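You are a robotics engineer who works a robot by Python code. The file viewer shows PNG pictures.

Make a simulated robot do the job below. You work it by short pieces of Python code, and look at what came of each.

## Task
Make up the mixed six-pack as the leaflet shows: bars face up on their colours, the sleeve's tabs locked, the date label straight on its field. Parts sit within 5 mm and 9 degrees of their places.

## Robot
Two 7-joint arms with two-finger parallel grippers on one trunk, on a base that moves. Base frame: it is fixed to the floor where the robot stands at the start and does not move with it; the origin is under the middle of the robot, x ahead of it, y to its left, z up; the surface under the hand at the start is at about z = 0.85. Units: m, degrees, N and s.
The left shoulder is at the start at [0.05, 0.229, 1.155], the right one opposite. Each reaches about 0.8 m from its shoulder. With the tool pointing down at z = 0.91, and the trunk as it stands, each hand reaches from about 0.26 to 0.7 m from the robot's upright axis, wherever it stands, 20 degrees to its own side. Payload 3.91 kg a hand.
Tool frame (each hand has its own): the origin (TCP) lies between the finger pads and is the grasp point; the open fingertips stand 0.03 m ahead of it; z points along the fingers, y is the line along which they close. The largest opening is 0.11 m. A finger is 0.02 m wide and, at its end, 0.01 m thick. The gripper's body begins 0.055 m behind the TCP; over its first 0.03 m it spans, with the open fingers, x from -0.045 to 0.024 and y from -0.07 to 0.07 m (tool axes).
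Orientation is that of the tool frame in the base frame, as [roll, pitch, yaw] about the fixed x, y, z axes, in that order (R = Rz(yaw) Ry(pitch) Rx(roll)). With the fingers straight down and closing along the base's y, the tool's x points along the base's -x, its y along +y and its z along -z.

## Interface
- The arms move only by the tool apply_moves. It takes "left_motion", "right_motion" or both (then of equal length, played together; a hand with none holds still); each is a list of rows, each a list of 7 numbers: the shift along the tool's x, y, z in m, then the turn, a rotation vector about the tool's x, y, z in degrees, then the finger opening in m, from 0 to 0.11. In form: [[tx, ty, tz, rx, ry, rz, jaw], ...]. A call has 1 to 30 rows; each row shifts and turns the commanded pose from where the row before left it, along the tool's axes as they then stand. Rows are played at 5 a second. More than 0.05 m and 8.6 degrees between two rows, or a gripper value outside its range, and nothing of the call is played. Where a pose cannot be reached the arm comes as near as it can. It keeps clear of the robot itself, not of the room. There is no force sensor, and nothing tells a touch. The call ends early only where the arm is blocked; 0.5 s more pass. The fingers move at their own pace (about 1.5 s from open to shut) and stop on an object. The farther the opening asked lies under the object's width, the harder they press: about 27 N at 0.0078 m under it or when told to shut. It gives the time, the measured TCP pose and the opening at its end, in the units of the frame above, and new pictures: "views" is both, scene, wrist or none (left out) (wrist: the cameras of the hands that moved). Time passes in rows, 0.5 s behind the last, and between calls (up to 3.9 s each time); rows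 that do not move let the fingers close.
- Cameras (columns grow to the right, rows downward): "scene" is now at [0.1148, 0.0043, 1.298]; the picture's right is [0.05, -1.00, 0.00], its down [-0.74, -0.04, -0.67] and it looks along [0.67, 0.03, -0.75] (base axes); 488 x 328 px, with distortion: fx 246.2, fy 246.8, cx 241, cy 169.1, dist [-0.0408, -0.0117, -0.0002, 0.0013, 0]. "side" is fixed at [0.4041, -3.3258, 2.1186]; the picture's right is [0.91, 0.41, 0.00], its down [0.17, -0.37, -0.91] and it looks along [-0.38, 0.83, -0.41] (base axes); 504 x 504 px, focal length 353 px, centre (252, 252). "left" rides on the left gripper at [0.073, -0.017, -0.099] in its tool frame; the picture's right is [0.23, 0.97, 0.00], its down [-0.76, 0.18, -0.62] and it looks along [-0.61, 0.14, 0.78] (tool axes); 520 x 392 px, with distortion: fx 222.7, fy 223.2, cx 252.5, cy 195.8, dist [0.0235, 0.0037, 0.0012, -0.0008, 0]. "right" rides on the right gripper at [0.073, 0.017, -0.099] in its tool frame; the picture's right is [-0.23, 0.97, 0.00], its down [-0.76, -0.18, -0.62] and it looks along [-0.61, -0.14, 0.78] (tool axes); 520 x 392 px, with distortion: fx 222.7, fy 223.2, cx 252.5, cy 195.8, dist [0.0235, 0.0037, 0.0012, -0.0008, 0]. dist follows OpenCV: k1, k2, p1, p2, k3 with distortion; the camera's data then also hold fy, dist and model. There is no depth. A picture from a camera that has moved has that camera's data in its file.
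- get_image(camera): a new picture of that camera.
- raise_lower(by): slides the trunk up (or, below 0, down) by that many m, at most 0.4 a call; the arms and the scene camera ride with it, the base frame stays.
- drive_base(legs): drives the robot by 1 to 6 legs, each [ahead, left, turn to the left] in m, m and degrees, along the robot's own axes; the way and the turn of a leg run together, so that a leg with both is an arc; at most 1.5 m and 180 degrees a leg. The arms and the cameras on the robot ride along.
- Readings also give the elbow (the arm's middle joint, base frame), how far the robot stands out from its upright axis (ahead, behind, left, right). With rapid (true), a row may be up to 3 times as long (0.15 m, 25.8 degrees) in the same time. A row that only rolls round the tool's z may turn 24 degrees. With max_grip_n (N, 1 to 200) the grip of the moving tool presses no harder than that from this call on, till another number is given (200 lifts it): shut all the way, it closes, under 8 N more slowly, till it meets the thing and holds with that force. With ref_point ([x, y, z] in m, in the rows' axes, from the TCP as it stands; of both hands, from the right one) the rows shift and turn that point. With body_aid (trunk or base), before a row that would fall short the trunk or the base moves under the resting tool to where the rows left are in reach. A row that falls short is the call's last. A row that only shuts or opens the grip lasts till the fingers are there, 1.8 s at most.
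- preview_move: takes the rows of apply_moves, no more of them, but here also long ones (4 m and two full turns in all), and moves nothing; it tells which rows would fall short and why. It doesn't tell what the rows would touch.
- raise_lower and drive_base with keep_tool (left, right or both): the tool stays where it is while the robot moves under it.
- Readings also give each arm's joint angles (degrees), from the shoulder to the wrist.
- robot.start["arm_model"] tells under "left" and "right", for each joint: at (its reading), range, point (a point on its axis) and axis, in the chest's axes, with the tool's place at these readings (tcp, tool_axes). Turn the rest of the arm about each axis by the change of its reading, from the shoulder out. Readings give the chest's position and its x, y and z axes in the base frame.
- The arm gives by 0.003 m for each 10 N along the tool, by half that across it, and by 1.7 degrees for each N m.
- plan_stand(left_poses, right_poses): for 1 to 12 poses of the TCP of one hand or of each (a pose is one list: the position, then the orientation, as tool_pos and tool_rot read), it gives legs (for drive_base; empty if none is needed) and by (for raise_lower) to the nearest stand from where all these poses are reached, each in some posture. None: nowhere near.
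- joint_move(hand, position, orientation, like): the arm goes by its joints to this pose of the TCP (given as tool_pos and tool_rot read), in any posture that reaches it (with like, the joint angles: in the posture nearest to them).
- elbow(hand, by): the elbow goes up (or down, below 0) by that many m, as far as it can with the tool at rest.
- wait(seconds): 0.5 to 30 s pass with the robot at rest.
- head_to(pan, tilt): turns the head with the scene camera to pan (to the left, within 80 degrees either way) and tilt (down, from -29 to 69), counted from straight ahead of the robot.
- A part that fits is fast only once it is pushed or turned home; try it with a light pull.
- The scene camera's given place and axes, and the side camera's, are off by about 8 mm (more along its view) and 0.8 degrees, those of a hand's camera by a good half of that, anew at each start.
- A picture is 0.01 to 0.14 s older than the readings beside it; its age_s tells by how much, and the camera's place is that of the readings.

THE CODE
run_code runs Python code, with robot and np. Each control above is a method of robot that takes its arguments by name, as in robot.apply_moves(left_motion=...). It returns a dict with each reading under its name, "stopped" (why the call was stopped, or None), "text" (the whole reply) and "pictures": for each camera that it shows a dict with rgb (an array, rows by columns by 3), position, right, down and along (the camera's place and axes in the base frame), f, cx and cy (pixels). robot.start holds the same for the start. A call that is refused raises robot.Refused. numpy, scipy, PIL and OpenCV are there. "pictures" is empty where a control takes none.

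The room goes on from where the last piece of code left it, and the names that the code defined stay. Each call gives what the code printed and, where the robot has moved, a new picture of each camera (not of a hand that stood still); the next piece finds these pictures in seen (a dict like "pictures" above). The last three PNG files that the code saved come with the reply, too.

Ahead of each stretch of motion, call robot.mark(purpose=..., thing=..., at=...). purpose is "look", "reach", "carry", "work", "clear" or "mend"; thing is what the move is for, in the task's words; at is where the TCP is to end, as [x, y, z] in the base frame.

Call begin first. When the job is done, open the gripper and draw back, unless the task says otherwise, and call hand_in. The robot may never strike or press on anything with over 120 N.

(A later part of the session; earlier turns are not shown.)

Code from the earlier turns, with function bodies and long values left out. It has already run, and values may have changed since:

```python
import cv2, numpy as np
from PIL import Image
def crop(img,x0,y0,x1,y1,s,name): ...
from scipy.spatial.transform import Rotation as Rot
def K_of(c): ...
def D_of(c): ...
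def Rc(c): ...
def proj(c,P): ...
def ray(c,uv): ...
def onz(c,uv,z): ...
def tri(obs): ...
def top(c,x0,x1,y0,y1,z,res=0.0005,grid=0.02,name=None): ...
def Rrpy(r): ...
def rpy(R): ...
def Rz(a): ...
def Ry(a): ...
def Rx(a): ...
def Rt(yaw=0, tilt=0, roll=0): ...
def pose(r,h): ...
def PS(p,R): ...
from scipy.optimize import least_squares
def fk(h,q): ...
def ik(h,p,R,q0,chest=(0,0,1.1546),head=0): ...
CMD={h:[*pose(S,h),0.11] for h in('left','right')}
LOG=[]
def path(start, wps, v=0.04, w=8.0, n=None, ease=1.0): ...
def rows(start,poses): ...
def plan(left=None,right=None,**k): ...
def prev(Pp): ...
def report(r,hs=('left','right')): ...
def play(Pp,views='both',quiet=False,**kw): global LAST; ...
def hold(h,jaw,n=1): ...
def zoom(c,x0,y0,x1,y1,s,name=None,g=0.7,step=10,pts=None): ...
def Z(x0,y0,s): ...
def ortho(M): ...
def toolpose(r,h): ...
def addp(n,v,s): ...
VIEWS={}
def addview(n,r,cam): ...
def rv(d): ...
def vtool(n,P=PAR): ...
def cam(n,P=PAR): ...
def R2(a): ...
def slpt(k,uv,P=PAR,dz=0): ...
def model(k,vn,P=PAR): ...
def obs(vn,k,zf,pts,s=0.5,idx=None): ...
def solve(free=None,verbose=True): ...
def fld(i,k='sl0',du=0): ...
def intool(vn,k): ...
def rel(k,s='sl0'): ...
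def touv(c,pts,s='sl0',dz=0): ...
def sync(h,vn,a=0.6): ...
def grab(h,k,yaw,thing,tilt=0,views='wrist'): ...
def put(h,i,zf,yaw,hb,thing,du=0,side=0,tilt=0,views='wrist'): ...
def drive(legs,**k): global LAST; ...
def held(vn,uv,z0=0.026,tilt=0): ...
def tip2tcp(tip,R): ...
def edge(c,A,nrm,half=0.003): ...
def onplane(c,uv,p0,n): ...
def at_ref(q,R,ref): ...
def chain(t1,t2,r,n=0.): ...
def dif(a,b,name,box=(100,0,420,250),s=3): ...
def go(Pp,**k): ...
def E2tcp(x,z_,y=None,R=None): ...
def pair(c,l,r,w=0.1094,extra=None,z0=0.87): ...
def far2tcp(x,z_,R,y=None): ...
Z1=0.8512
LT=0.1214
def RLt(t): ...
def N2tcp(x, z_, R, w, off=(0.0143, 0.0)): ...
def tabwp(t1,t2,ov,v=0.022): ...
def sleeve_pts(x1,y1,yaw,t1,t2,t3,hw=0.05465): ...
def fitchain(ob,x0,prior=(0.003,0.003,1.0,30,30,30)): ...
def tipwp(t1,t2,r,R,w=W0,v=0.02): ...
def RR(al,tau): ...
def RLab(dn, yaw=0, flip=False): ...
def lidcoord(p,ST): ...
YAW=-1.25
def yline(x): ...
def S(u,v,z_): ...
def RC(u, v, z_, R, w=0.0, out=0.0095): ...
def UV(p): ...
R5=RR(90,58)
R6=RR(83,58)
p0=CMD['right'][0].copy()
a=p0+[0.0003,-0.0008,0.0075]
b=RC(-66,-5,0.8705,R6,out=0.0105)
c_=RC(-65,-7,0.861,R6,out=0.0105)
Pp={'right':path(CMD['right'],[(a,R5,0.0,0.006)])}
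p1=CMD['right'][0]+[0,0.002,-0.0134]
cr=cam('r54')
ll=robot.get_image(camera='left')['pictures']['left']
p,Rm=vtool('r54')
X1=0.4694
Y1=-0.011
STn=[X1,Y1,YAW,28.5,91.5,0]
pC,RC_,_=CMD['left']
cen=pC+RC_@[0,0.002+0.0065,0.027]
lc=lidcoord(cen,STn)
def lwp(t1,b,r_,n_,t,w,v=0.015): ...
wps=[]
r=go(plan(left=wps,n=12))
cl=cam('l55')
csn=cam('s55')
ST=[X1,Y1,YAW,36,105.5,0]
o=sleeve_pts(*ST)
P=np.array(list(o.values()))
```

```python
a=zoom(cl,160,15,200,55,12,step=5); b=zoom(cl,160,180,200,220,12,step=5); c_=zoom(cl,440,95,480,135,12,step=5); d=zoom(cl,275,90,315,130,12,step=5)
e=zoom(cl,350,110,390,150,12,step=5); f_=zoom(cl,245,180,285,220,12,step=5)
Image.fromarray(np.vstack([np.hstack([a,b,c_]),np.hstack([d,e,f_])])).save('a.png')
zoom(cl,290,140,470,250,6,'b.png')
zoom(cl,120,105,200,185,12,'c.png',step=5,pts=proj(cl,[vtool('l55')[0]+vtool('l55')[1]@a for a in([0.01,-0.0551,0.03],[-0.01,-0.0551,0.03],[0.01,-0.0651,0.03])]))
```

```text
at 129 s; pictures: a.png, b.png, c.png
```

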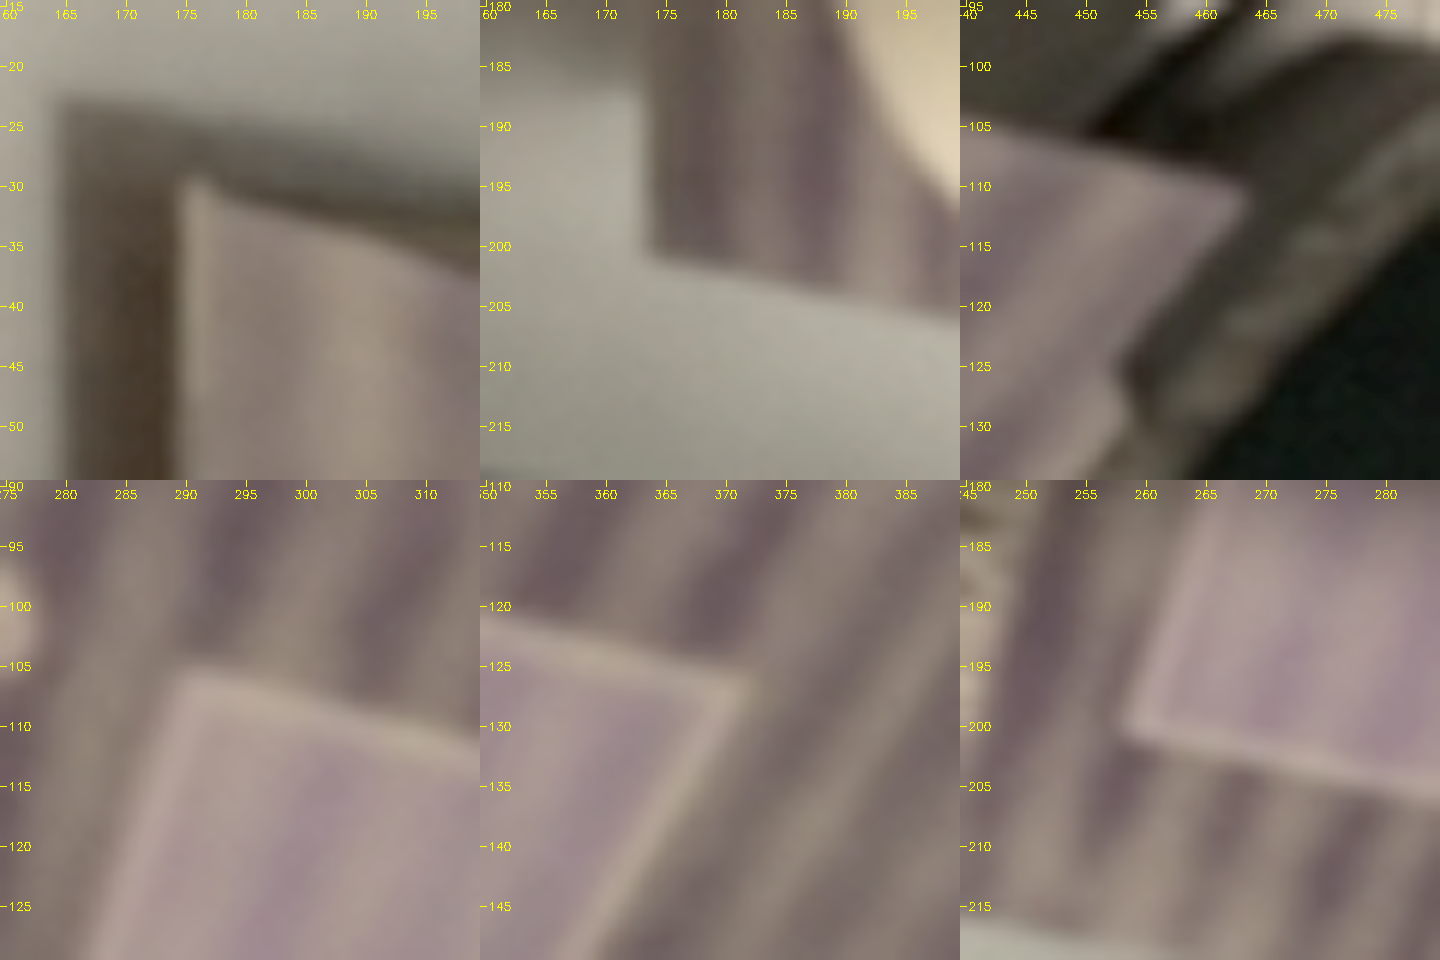

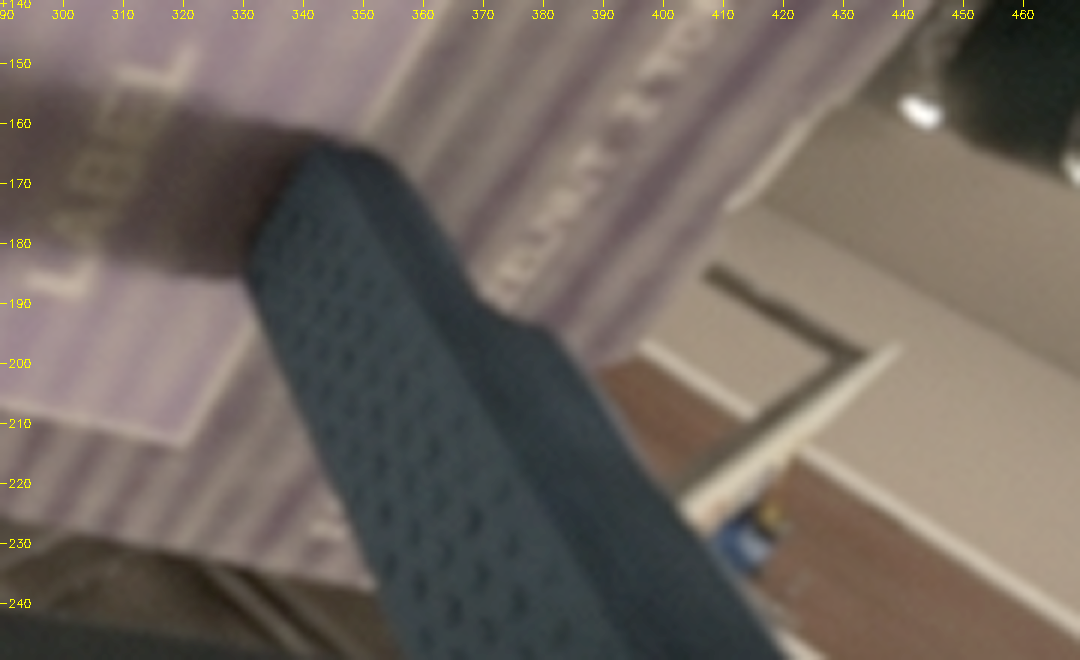

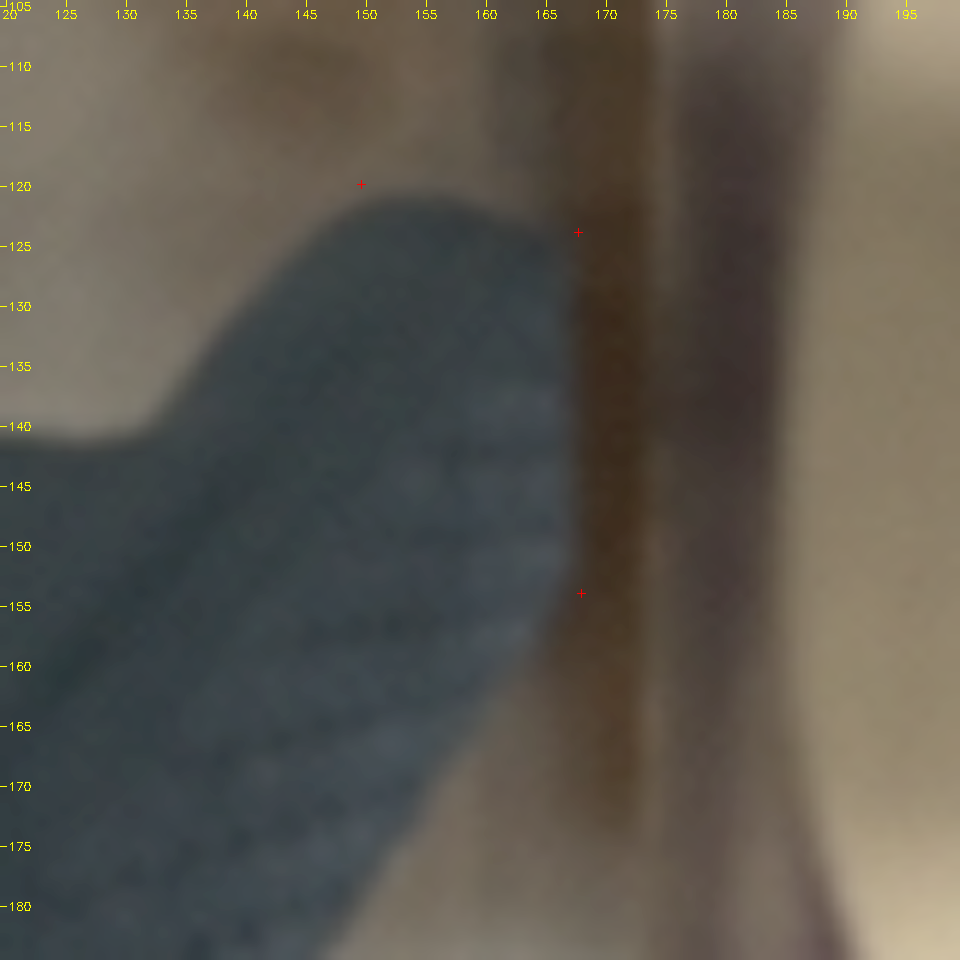

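```python
def lidfit(c_,ob,x0,fld=None,verbose=True):
    # free 6-DOF pose of the top panel's outer face; x: origin(3) at the middle of its rear edge, rotvec(3) [axes r, v, normal]
    def frame(x): return np.array(x[:3]),Rot.from_rotvec(x[3:6]).as_matrix()@B0
    def pts(x):
        r0,r1,va,vb=x[6:10] if fld is None else fld
        return dict(c2R=(0,-.05465),c2L=(0,.05465),c3R=(LT,-.05465),c3L=(LT,.05465),eR=(LT+.0344,-.05465),eL=(LT+.0344,.05465),f0R=(r0,va),f1R=(r1,va),f0L=(r0,vb),f1L=(r1,vb))
    b=np.radians(x0[3]); B0=Rz(YAW)@np.array([[np.cos(b),0,np.sin(b)],[0,1,0],[np.sin(b),0,-np.cos(b)]]).T
    def f(x):
        o_,B=frame(x); Q=pts(x); return np.concatenate([proj(c_,o_+B@[*Q[k],0])[0]-uv for k,uv in ob])
    s=least_squares(f,np.r_[x0[:3],0,0,0,[0.063,0.113,-0.035,0.035] if fld is None else []],x_scale=0.001)
    o_,B=frame(s.x)
    if verbose: print('origin',o_.round(4),'b %.1f'%np.degrees(np.arctan2(B[2,0],B[0,0])),'v axis',B[:,1].round(3),'field',(s.x[6:]*1000).round(1),'res',s.fun.round(1))
    return o_,B,s.x[6:]
ob=[('c2R',(174.7,29.7)),('c2L',(173.2,201)),('eR',(464,110.3)),('f0R',(289,104.5)),('f1R',(372.5,126)),('f0L',(257.7,201)),('f1L',(320.3,214))]
o_,B,FLD=lidfit(cl,ob,[0.5,-0.011,0.87,141])
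p,Rm=vtool('l55'); w=0.1102
for n,a in [('near pad',[0,w/2,0.03]),('far pad',[0,-w/2,0.03])]: print(n,(B.T@(p+Rm@a-o_)*1000).round(1),(p+Rm@a).round(4))
print('wall', np.degrees(np.arctan2(o_[2]-Z1,o_[0]-X1)), np.hypot(o_[2]-Z1,o_[0]-X1))
```

```text
origin [ 0.5022 -0.0134  0.8691] b 140.9 v axis [ 0.023  1.    -0.001] field [ 63.4 114.2 -35.7  37.1] res [-0.1 -0.   0.1  0.1 -0.   0.   0.1  0.  -0.  -0.  -0.1 -0.1  0.   0.1]
near pad [108.1   0.1   1. ] [ 0.4189 -0.0113  0.938 ]
far pad [-2.1  0.2  5.4] [ 0.5072 -0.0133  0.872 ]
wall 28.61909291008486 0.03731784520618631
at 129 s; pictures: none, as the robot has not moved
```

```python
Y1=-0.0112
def hook(t1,t,w,d,gap=0.001,v=0.01,dz=0.0,dx=0.0):
    R=RLt(t); c2=chain(t1,0,0); a=np.radians(max(t1,90-t))
    tip=c2-d*np.array([np.cos(a),0,np.sin(a)])+gap*np.array([np.sin(a),0,-np.cos(a)])+[dx,0,dz]; tip[1]=yline(tip[0])
    return (tip-R@[0,-w/2,0.03],R,w,v)
R=RLt(42.5); near=CMD['left'][0]+CMD['left'][1]@[0,0.055,0.03]-B[:,0]*0.001
w0=(near-R@[0,0.055,0.03],R,0.11,0.006)
print('far tip',(w0[0]+R@[0,-0.055,0.03]).round(4), (hook(28.6,42.5,0.11,0.006)[0]+R@[0,-0.055,0.03]).round(4))
wps=[w0,hook(34,42.5,0.104,0.0062,v=0.008),hook(44,42,0.09,0.0062),hook(55,41.5,0.072,0.0062)]
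for w in wps: print(w[0].round(4),round(w[2],3), (w[0]+w[1]@[0,-w[2]/2,0.03]).round(4),(w[0]+w[1]@[0,w[2]/2,0.03]).round(4))
robot.mark(purpose='work',thing='sleeve back wall',at=[float(a) for a in wps[-1][0]])
Pp={'left':path(CMD['left'],wps[:1],n=3)}; Pp['left']+=path(list(Pp['left'][-1]),wps[1:],n=8)
for q in Pp['left']: print((q[0]+q[1]@[0,-q[2]/2,0.03]).round(4),round(q[2],4))
```

```text
far tip [ 0.5016 -0.0117  0.8629] [ 0.4986 -0.0118  0.8638]
[ 0.4813 -0.0113  0.9222] 0.11 [ 0.5016 -0.0117  0.8629] [ 0.4205 -0.0099  0.9373]
[ 0.4786 -0.0114  0.9239] 0.104 [ 0.4966 -0.0118  0.8666] [ 0.42   -0.0101  0.9369]
[ 0.4792 -0.0114  0.924 ] 0.09 [ 0.4926 -0.0117  0.8716] [ 0.4257 -0.0102  0.9318]
[ 0.4808 -0.0114  0.9222] 0.072 [ 0.4879 -0.0116  0.8759] [ 0.434  -0.0104  0.9236]
[ 0.5061 -0.0118  0.8694] 0.11
[ 0.5031 -0.0117  0.8651] 0.11
[ 0.5016 -0.0117  0.8629] 0.11
[ 0.5004 -0.0117  0.8637] 0.1089
[ 0.4983 -0.0118  0.8652] 0.1068
[ 0.4969 -0.0118  0.8664] 0.1047
[ 0.4952 -0.0118  0.8683] 0.0994
[ 0.4933 -0.0117  0.8707] 0.0927
[ 0.4912 -0.0117  0.8732] 0.0849
[ 0.4889 -0.0116  0.8751] 0.0763
[ 0.4879 -0.0116  0.8759] 0.072
at 129 s; pictures: none, as the robot has not moved
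```

```python
def rew(q,w):  # same far fingertip, other opening
    tip=q[0]+q[1]@[0,-q[2]/2,0.03]; return (tip-q[1]@[0,-w/2,0.03],q[1],w)
L=Pp['left']; W=[0.11]*5+[0.106,0.100,0.093,0.085,0.077,0.072]
Pp={'left':[rew(q,w) for q,w in zip(L,W)]}
r=go(Pp)
addview('l56',r,'left'); addview('s56',r,'scene'); cl=cam('l56'); csn=cam('s56')
ST=[X1,Y1,YAW,55,89,0]; o=sleeve_pts(*ST); P=np.array(list(o.values()))
zoom(cl,140,0,500,260,3,'a.png',pts=proj(cl,P),step=20)
zoom(csn,200,90,330,225,8,'b.png',pts=proj(csn,P),step=10)
rr=robot.get_image(camera='right')['pictures']['right']
zoom(rr,200,0,520,280,3,'c.png',step=20)
```

```text
{'left': 11}
t 132.3 stopped None chest [-0.0389, 0.0031, 1.1535]
left [ 0.4801 -0.0111  0.9218] err mm [-0.7  0.3 -0.4] deg [-0.3   0.11  0.05] w 0.0725 q [81.4, 21.6, -91.3, 49.2, -62.3, 109.8, -40.2] elb [0.3909, 0.1911, 1.1088]
at 132 s; pictures: scene, left, side, a.png, b.png, c.png
```

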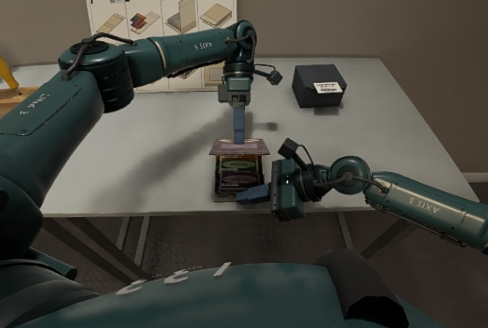

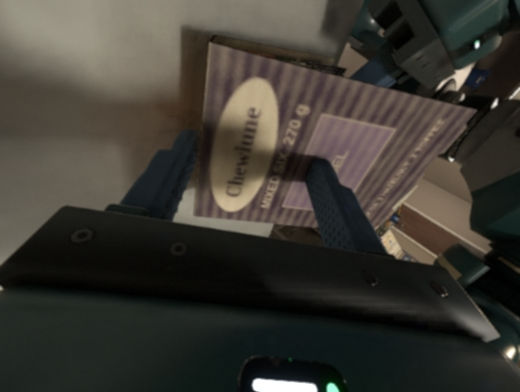

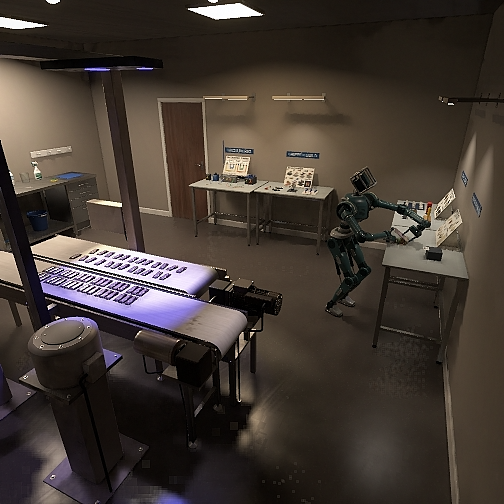

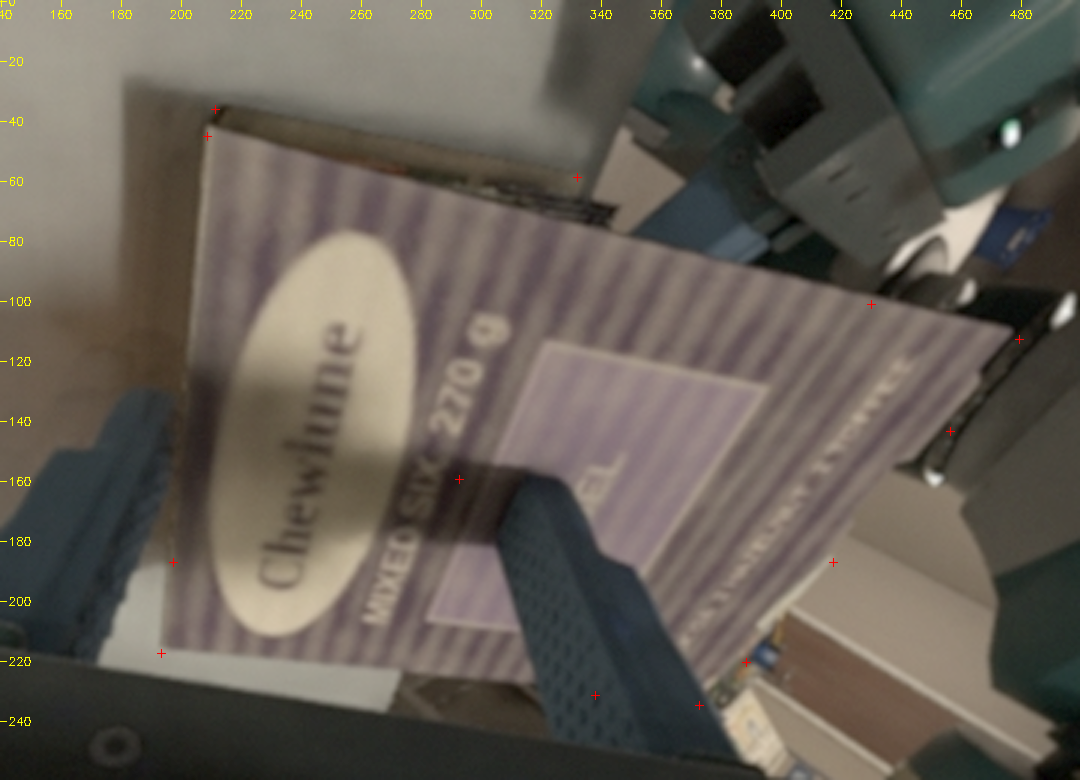

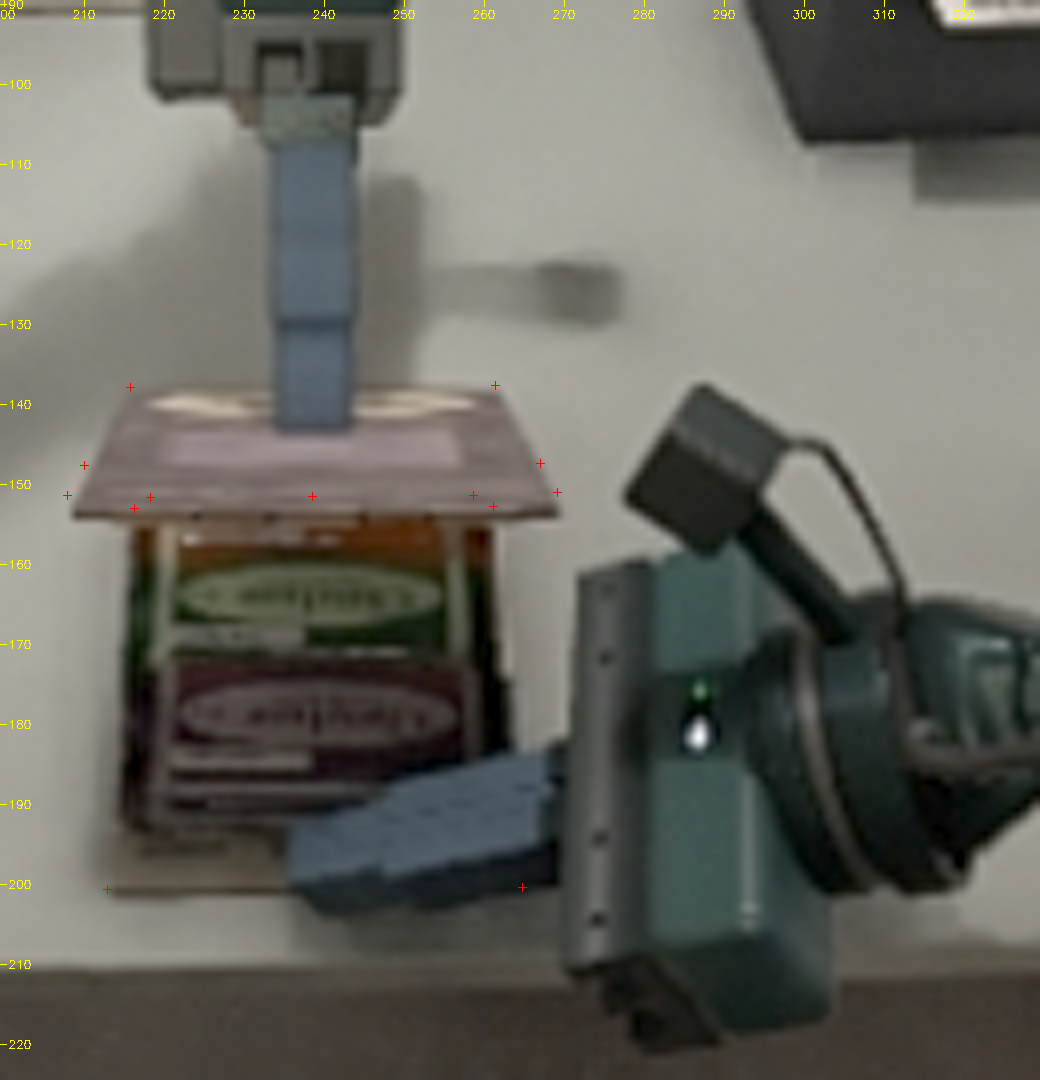

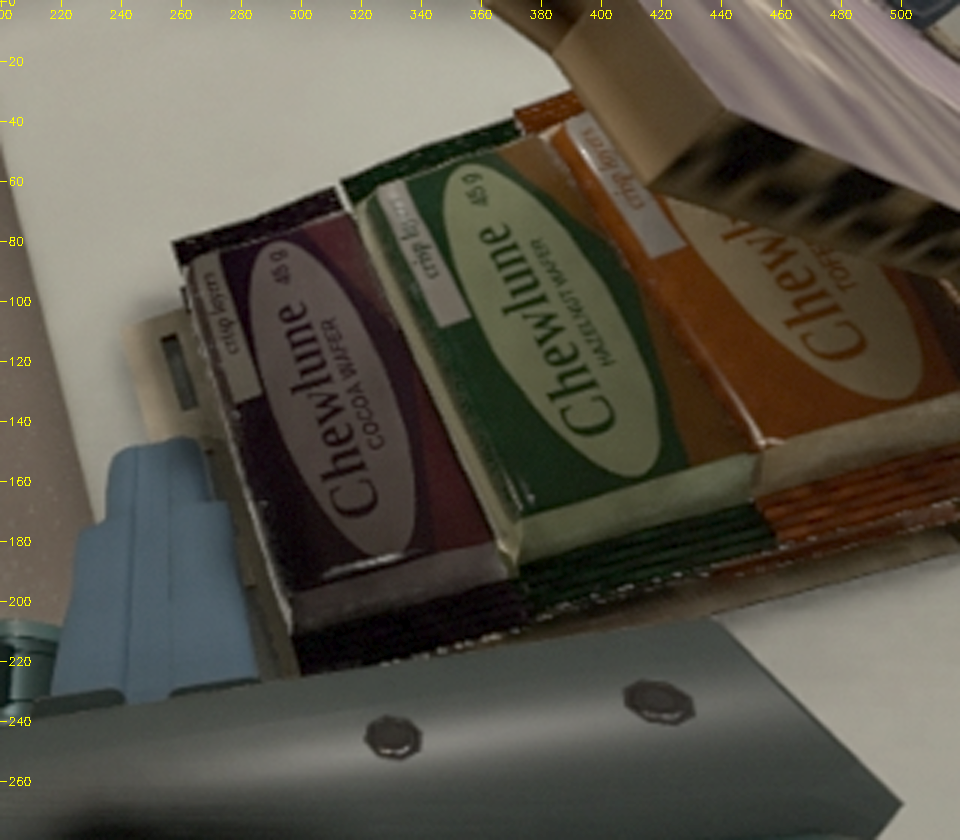

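```python
a=zoom(cl,195,22,235,62,12,step=5); b=zoom(cl,180,195,220,235,12,step=5); c_=zoom(cl,455,90,495,130,12,step=5); d=zoom(cl,305,100,345,140,12,step=5)
e=zoom(cl,375,112,415,152,12,step=5); f_=zoom(cl,265,185,305,225,12,step=5)
Image.fromarray(np.vstack([np.hstack([a,b,c_]),np.hstack([d,e,f_])])).save('a.png')
p,Rm=vtool('l56'); w=0.0725
zoom(cl,160,110,240,190,12,'b.png',g=0.5,step=5,pts=proj(cl,[p+Rm@a for a in([0.01,-w/2,0.03],[-0.01,-w/2,0.03])]))
r54=VIEWS['r54']['c']
a=zoom(r54,400,100,520,230,5,step=20,g=0.5); b=zoom(rr,400,100,520,230,5,step=20,g=0.5); Image.fromarray(np.hstack([a,b])).save('c.png')
print(r['right_tool_pos'],r['right_tool_rot'],LOG[-3]['right_tool_pos'],LOG[-3]['right_tool_rot'])
```

```text
[0.3324, -0.0325, 0.8767] [179.8, -58.6, 82.1] [0.3323, -0.0313, 0.8765] [179.8, -58.6, 82.4]
at 132 s; pictures: a.png, b.png, c.png
```

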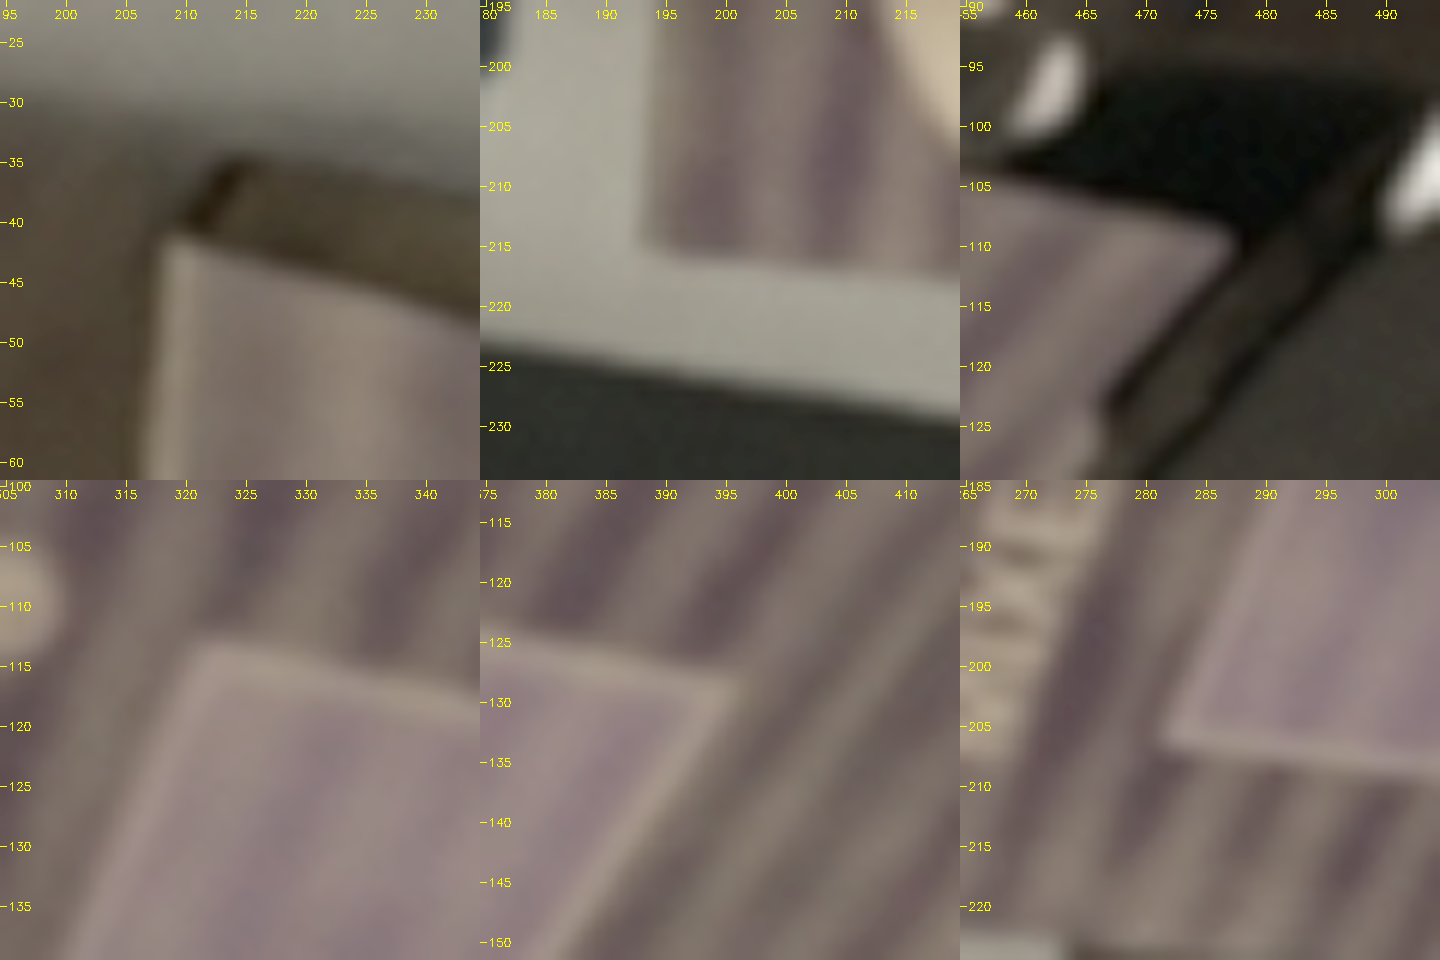

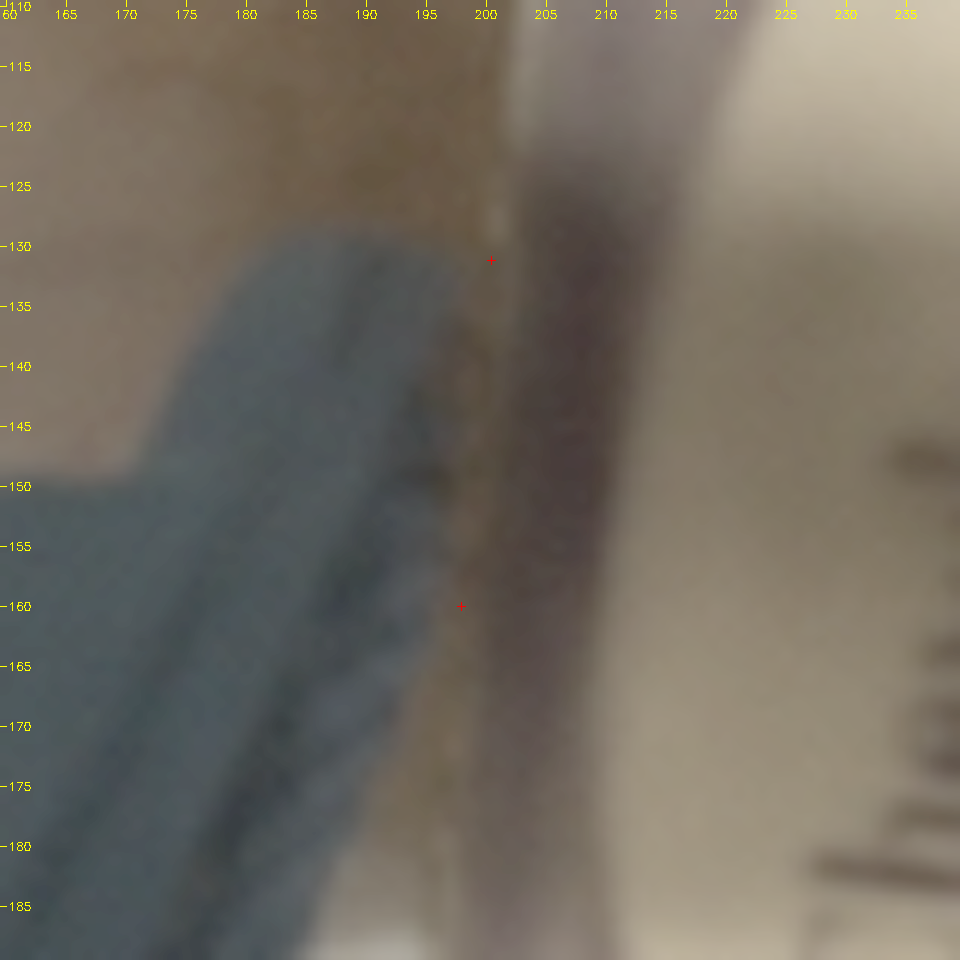

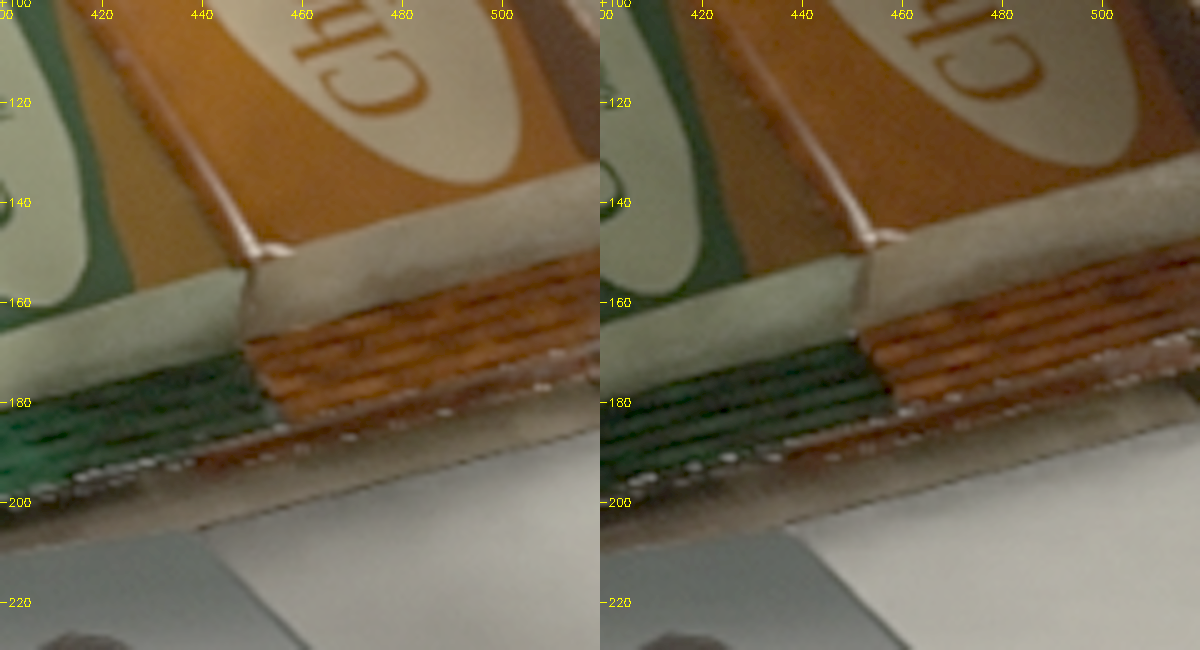

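```python
ob=[('c2R',(208.3,41)),('c2L',(193.2,215.5)),('eR',(478.3,109)),('f0R',(320.8,112.7)),('f1R',(396.5,128)),('f0L',(281.2,207))]
o_,B,_=lidfit(cl,ob,[0.49,-0.011,0.882,145],fld=FLD)
for n,a in [('near pad',[0,w/2,0.03]),('far pad',[0,-w/2,0.03])]: print(n,(B.T@(p+Rm@a-o_)*1000).round(1),(p+Rm@a).round(4))
print('wall', np.degrees(np.arctan2(o_[2]-Z1,o_[0]-X1)), np.hypot(o_[2]-Z1,o_[0]-X1))
c1=onplane(cl,[(213,34.5)],o_-B[:,1]*0.05465,B[:,1])[0]; print('c1R',c1, 'c2R',o_-B[:,1]*0.05465)
# shift of the toffee bar in the right picture
VIEWS['r56']=dict(VIEWS['r54']); VIEWS['r56']['c']=dict(VIEWS['r54']['c'],rgb=rr['rgb'])
c54=cam('r54')
q=onz(c54,[(451,150)],0.882)[0]; print(UV(q), proj(c54,q+[0,0,0.001])-proj(c54,q), proj(c54,q+[0.001,0,0])-proj(c54,q), proj(c54,q+[0,0.001,0])-proj(c54,q))
q=onz(c54,[(255,112.5)],0.8517)[0]; print(UV(q), proj(c54,q+[0,0,0.001])-proj(c54,q), proj(c54,q+[0.001,0,0])-proj(c54,q), proj(c54,q+[0,0.001,0])-proj(c54,q))
a=zoom(r54,230,60,350,230,5,step=20,g=0.5); b=zoom(rr,230,60,350,230,5,step=20,g=0.4); Image.fromarray(np.hstack([a,b])).save('c.png')
```

```text
origin [ 0.4909 -0.0132  0.8816] b 145.0 v axis [ 0.017  1.    -0.008] field [] res [ 0.2  0.2  0.1  0.3 -0.   0.  -0.2 -0.4  0.4 -0.  -0.7 -0.1]
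near pad [71.6  1.1  0.1] [ 0.4324 -0.0107  0.9228]
far pad [-0.5  1.2 -8.1] [ 0.4866 -0.012   0.8747]
wall 54.7483158632585 0.037257571147885506
c1R [ 0.473  -0.0677  0.8598] c2R [ 0.49   -0.0678  0.8821]
[ 17.4 -35.2 882. ] [[ 1.3957 -1.1291]] [[ 2.3226 -0.7113]] [[-1.2591 -1.7585]]
[-63.5  48.6 851.7] [[-0.242  -0.8786]] [[ 1.2293 -0.4387]] [[-0.3257 -0.9869]]
at 132 s; pictures: c.png
```

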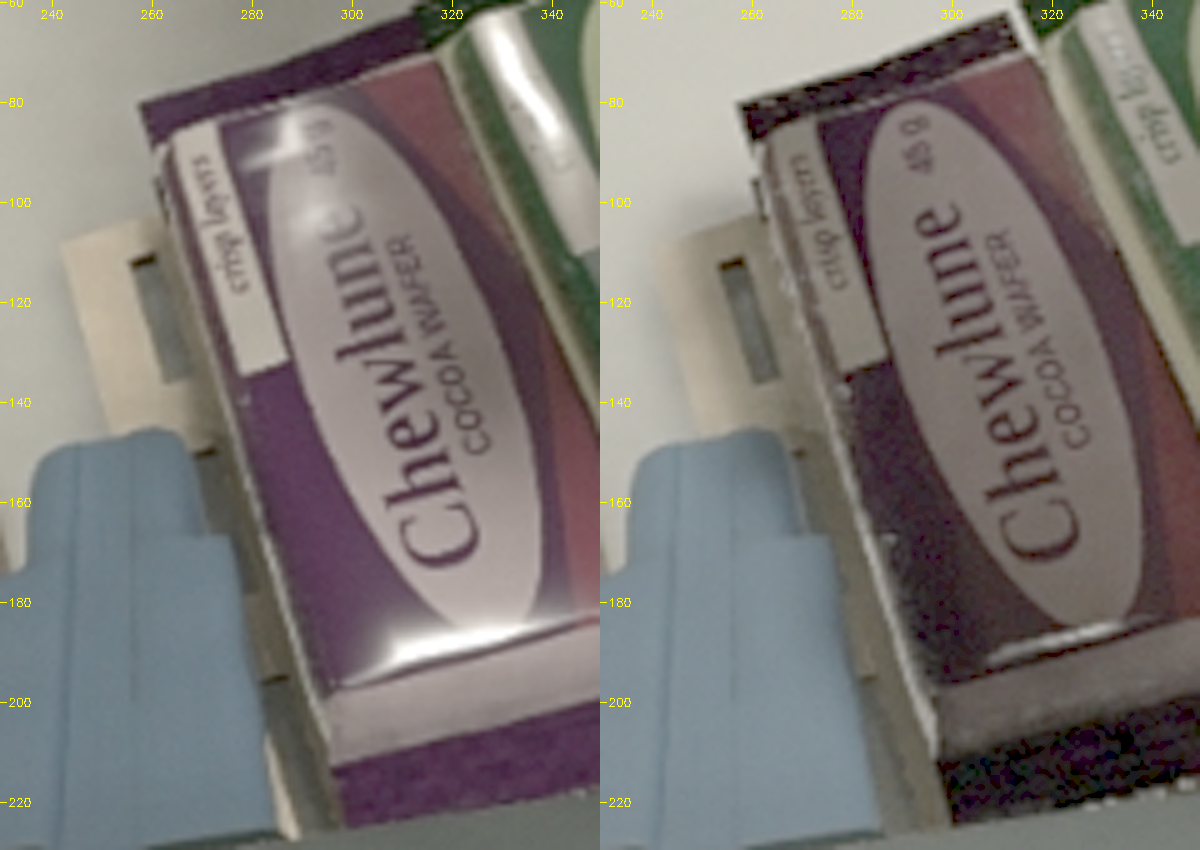

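```python
def hp(im):
    g=np.log(cv2.cvtColor(im,cv2.COLOR_RGB2GRAY).astype(np.float32)+8); return cv2.GaussianBlur(g,(0,0),0.8)-cv2.GaussianBlur(g,(0,0),4)
def track(A,Bm,uv,h=8,s=9):
    x,y=map(int,uv); T=A[y-h:y+h+1,x-h:x+h+1]; x0,y0=max(0,x-h-s),max(0,y-h-s); W=Bm[y0:y+h+s+1,x0:x+h+s+1]
    m=cv2.matchTemplate(W,T,cv2.TM_CCOEFF_NORMED); j,i=np.unravel_index(m.argmax(),m.shape)
    sub=lambda a,b,c:0.5*(a-c)/(a-2*b+c)
    dx=sub(*m[j,i-1:i+2]) if 0<i<m.shape[1]-1 else 0; dy=sub(*m[j-1:j+2,i]) if 0<j<m.shape[0]-1 else 0
    return np.array([x0+i+h+dx-x,y0+j+h+dy-y]),m.max()
TP=[('slotL',(256,113),0.8517),('lipL',(243,109),0.8517),('C a',(300,110),0.882),('C b',(316,166),0.882),('C c',(283,132),0.882),('C d',(322,140),0.882),('H a',(356,65),0.882),('H b',(392,140),0.882),('H c',(348,106),0.882),('H d',(385,100),0.882),
    ('T a',(424,42),0.882),('T b',(476,115),0.882),('T c',(418,84),0.882),('T d',(452,150),0.882),('finger',(270,167),0.884),('fing2',(236,172),0.884)]
def rigid(c_,imA,imB,TP,use=lambda n:True):
    A,Bm=hp(imA),hp(imB); D=[]
    for n,uv,z_ in TP:
        d,q=track(A,Bm,uv); print(n,d.round(2),round(float(q),2),end=' | ')
        if q>0.6 and not n.startswith('fing') and use(n): D.append((n,onz(c_,[uv],z_)[0],np.array(uv)+d))
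    piv=S(-70,0,0.851)
    def f(x): return np.concatenate([proj(c_,piv+Rot.from_euler('yz',x[2:],degrees=True).apply(P_-piv)+[x[0]/1000,x[1]/1000,0])[0]-uv for n,P_,uv in D])
    s=least_squares(f,np.zeros(4)); print('\ndx,dy mm, pitch(-=rear up), yaw',s.x.round(2)); print({n:e.round(1).tolist() for (n,_,_),e in zip(D,s.fun.reshape(-1,2))})
    return s.x
rigid(c54,r54['rgb'],rr['rgb'],TP)
```

```text
slotL [-2.83  0.96] 0.87 | lipL [0.52 8.21] 0.64 | C a [-1.72 -4.9 ] 0.73 | C b [ 0.09 -1.08] 0.99 | C c [-0.05 -0.98] 0.96 | C d [-0.07 -1.1 ] 0.97 | H a [ 1.64 -1.87] 0.98 | H b [ 2.3 -2.3] 0.95 | H c [ 1.71 -1.75] 0.89 | H d [ 1.95 -2.17] 0.98 | T a [1.77 9.  ] 0.4 | T b [ 2.99 -3.2 ] 0.98 | T c [ 1.94 -2.67] 0.95 | T d [ 2.78 -2.69] 0.96 | finger [-0.65  0.1 ] 0.87 | fing2 [-0.23  0.44] 0.98 | 
dx,dy mm, pitch(-=rear up), yaw [ 0.66 -0.76 -1.02  0.82]
{'slotL': [3.0, -0.4], 'lipL': [-0.5, -7.4], 'C a': [1.8, 4.7], 'C b': [1.1, 1.0], 'C c': [0.4, 1.3], 'C d': [0.8, 0.7], 'H a': [-1.9, -0.1], 'H b': [-0.7, 0.4], 'H c': [-1.3, 0.4], 'H d': [-1.1, -0.1], 'T b': [0.1, -1.0], 'T c': [-0.8, -0.6], 'T d': [0.2, -0.4]}
at 132 s; pictures: none, as the robot has not moved
```

```python
wps=[hook(64,41.5,0.061,0.0082,v=0.008),hook(75,41.5,0.046,0.0085,v=0.008),hook(87,41.5,0.030,0.0085,v=0.008)]
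Pp={'left':path(CMD['left'],wps,n=9)}
ws=np.linspace(0.072,0.030,9)[1:].tolist()+[0.030]
Pp={'left':[rew(q,w) for q,w in zip(Pp['left'],ws)]}
for q in Pp['left']: print((q[0]+q[1]@[0,-q[2]/2,0.03]).round(4),round(q[2],4))
robot.mark(purpose='work',thing='sleeve back wall',at=[float(a) for a in Pp['left'][-1][0]])
r=go(Pp)
addview('l57',r,'left'); addview('s57',r,'scene'); cl=cam('l57'); csn=cam('s57')
ST=[X1,Y1,YAW,87,68,0]; o=sleeve_pts(*ST); P=np.array(list(o.values()))
zoom(cl,160,0,520,260,3,'a.png',pts=proj(cl,P),step=20)
zoom(csn,200,90,330,225,8,'b.png',pts=proj(csn,P),step=10)
rr=robot.get_image(camera='right')['pictures']['right']
zoom(rr,200,0,520,280,3,'c.png',step=20,g=0.5)
```

```text
[ 0.4867 -0.0116  0.876 ] 0.0667
[ 0.4845 -0.0115  0.8764] 0.0615
[ 0.4825 -0.0115  0.8768] 0.0562
[ 0.4804 -0.0114  0.8775] 0.051
[ 0.4783 -0.0114  0.8783] 0.0457
[ 0.4764 -0.0114  0.8787] 0.0405
[ 0.4746 -0.0113  0.8791] 0.0352
[ 0.4728 -0.0113  0.8794] 0.03
[ 0.4719 -0.0113  0.8796] 0.03
{'left': 9}
t 134.8 stopped None chest [-0.0389, 0.0031, 1.1535]
left [ 0.4813 -0.0135  0.9109] err mm [ 0.8 -2.1 -1.1] deg [ 0.1  -0.2  -0.05] w 0.0303 q [80.6, 20.8, -91.6, 47.9, -63.0, 109.2, -41.1] elb [0.3905, 0.1862, 1.1064]
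at 135 s; pictures: scene, left, side, a.png, b.png, c.png
```

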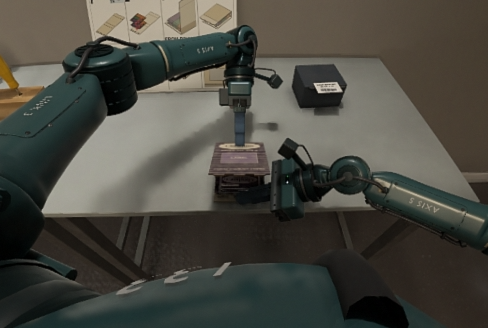

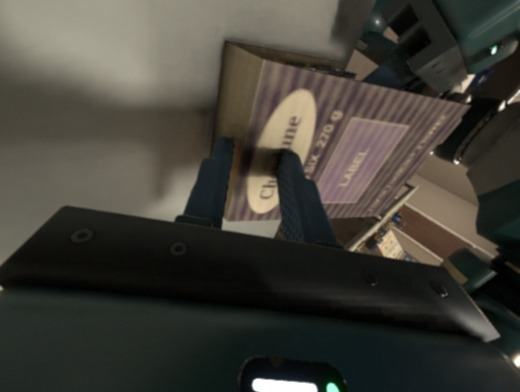

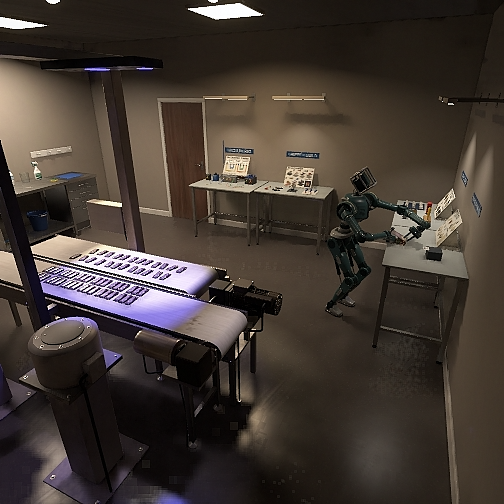

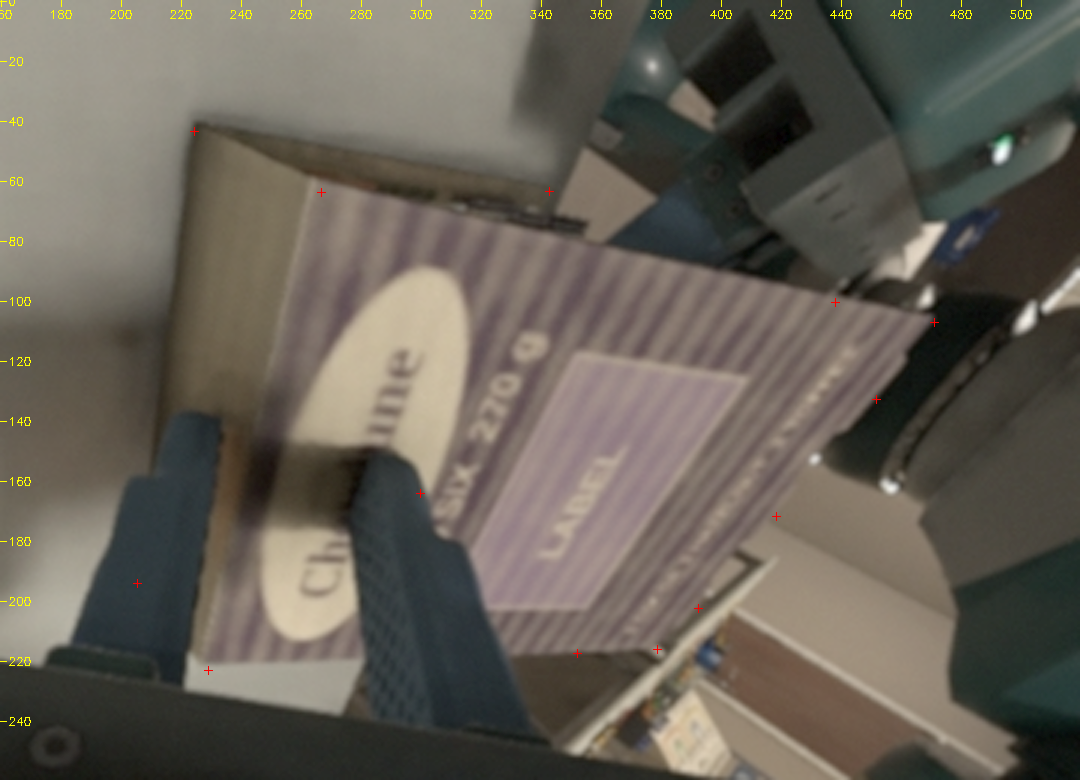

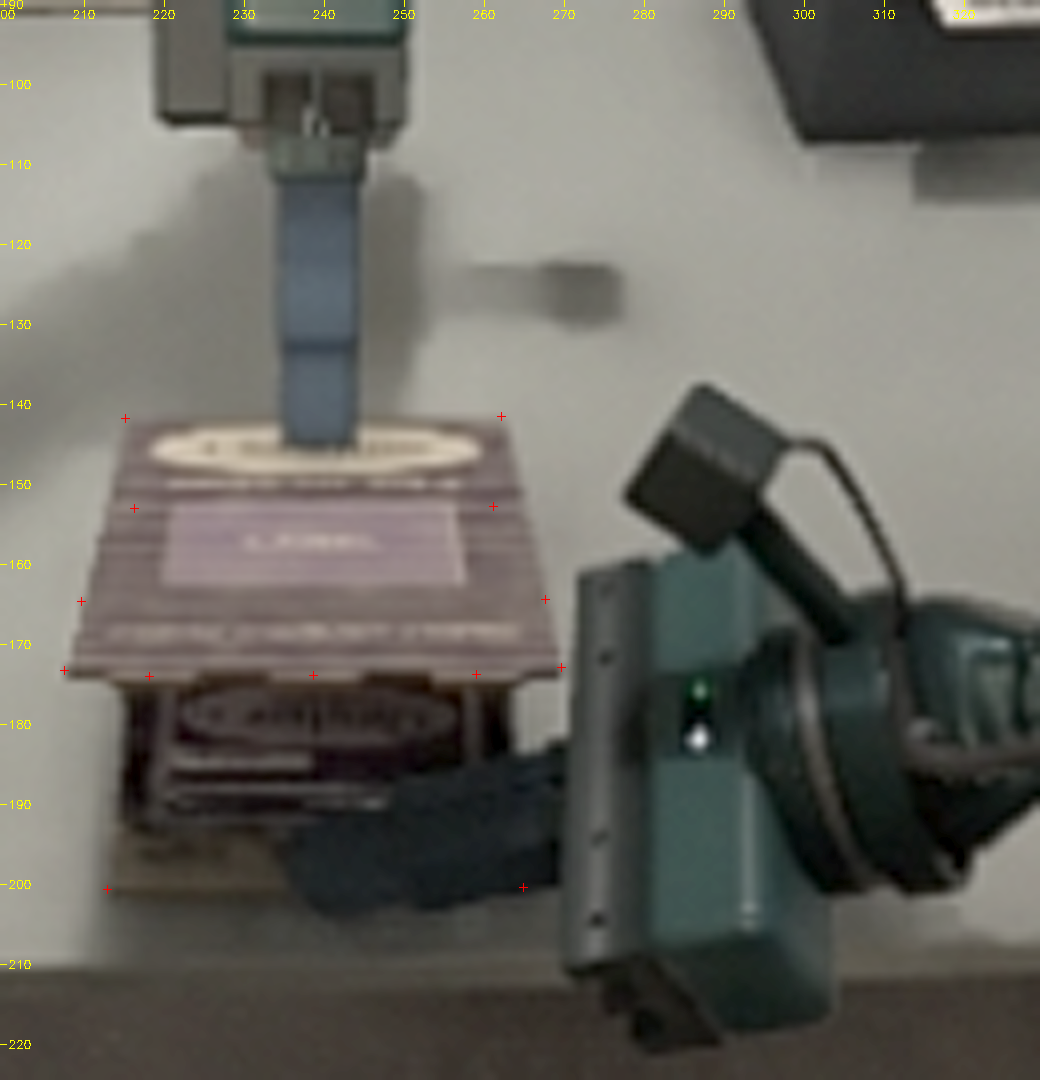

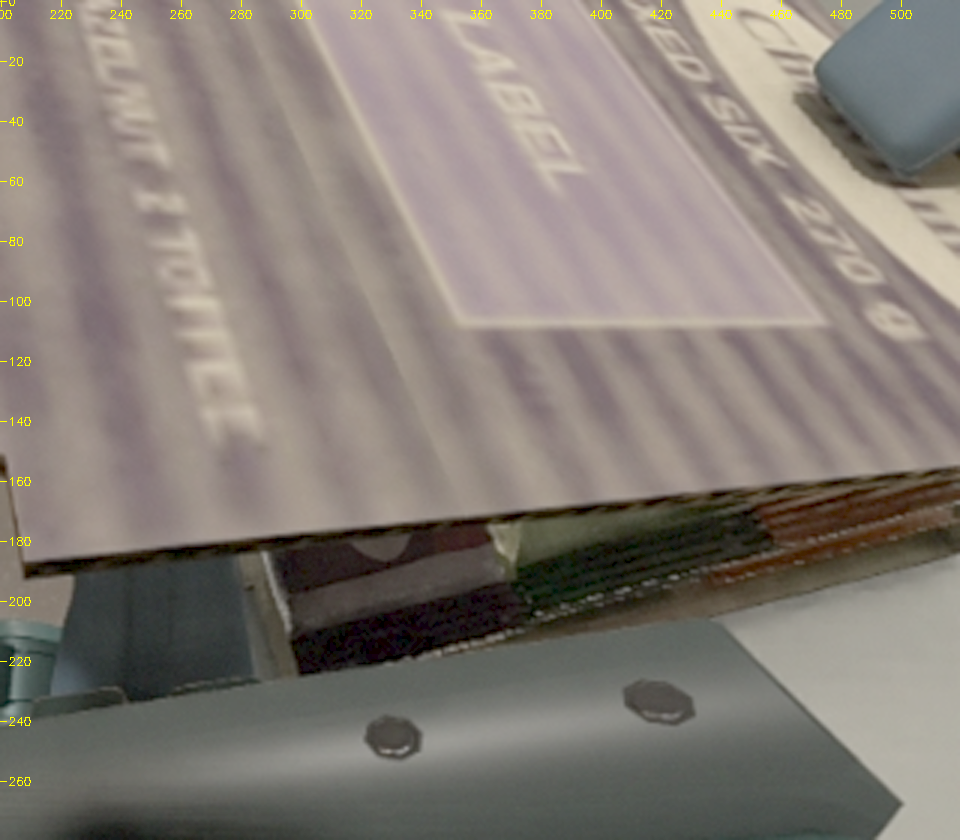

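```python
a=zoom(cl,245,40,285,80,12,step=5); b=zoom(cl,210,200,250,240,12,step=5); c_=zoom(cl,450,85,490,125,12,step=5); d=zoom(cl,335,100,375,140,12,step=5)
e=zoom(cl,385,108,425,148,12,step=5); f_=zoom(cl,335,185,375,225,12,step=5)
Image.fromarray(np.vstack([np.hstack([a,b,c_]),np.hstack([d,e,f_])])).save('a.png')
p,Rm=vtool('l57'); w=0.0303
zoom(cl,205,30,315,185,7,'b.png',g=0.5,step=10,pts=proj(cl,[p+Rm@a for a in([0.01,-w/2,0.03],[-0.01,-w/2,0.03],[0.01,w/2,0.03],[-0.01,w/2,0.03])]))
VIEWS['r57']=dict(c=rr,cam='right',tp=toolpose(r,'right'),w=0); addp('v_r57',np.zeros(6),[.0006]*3+[.08]*3); cr=cam('r57')
zoom(cr,420,0,520,220,5,'c.png',g=0.5,pts=proj(cr,[p+Rm@a for a in([0.01,w/2,0.03],[-0.01,w/2,0.03],[0.01,w/2+0.01,0.03],[-0.01,w/2+0.01,0.03])]))
```

```text
at 135 s; pictures: a.png, b.png, c.png
```

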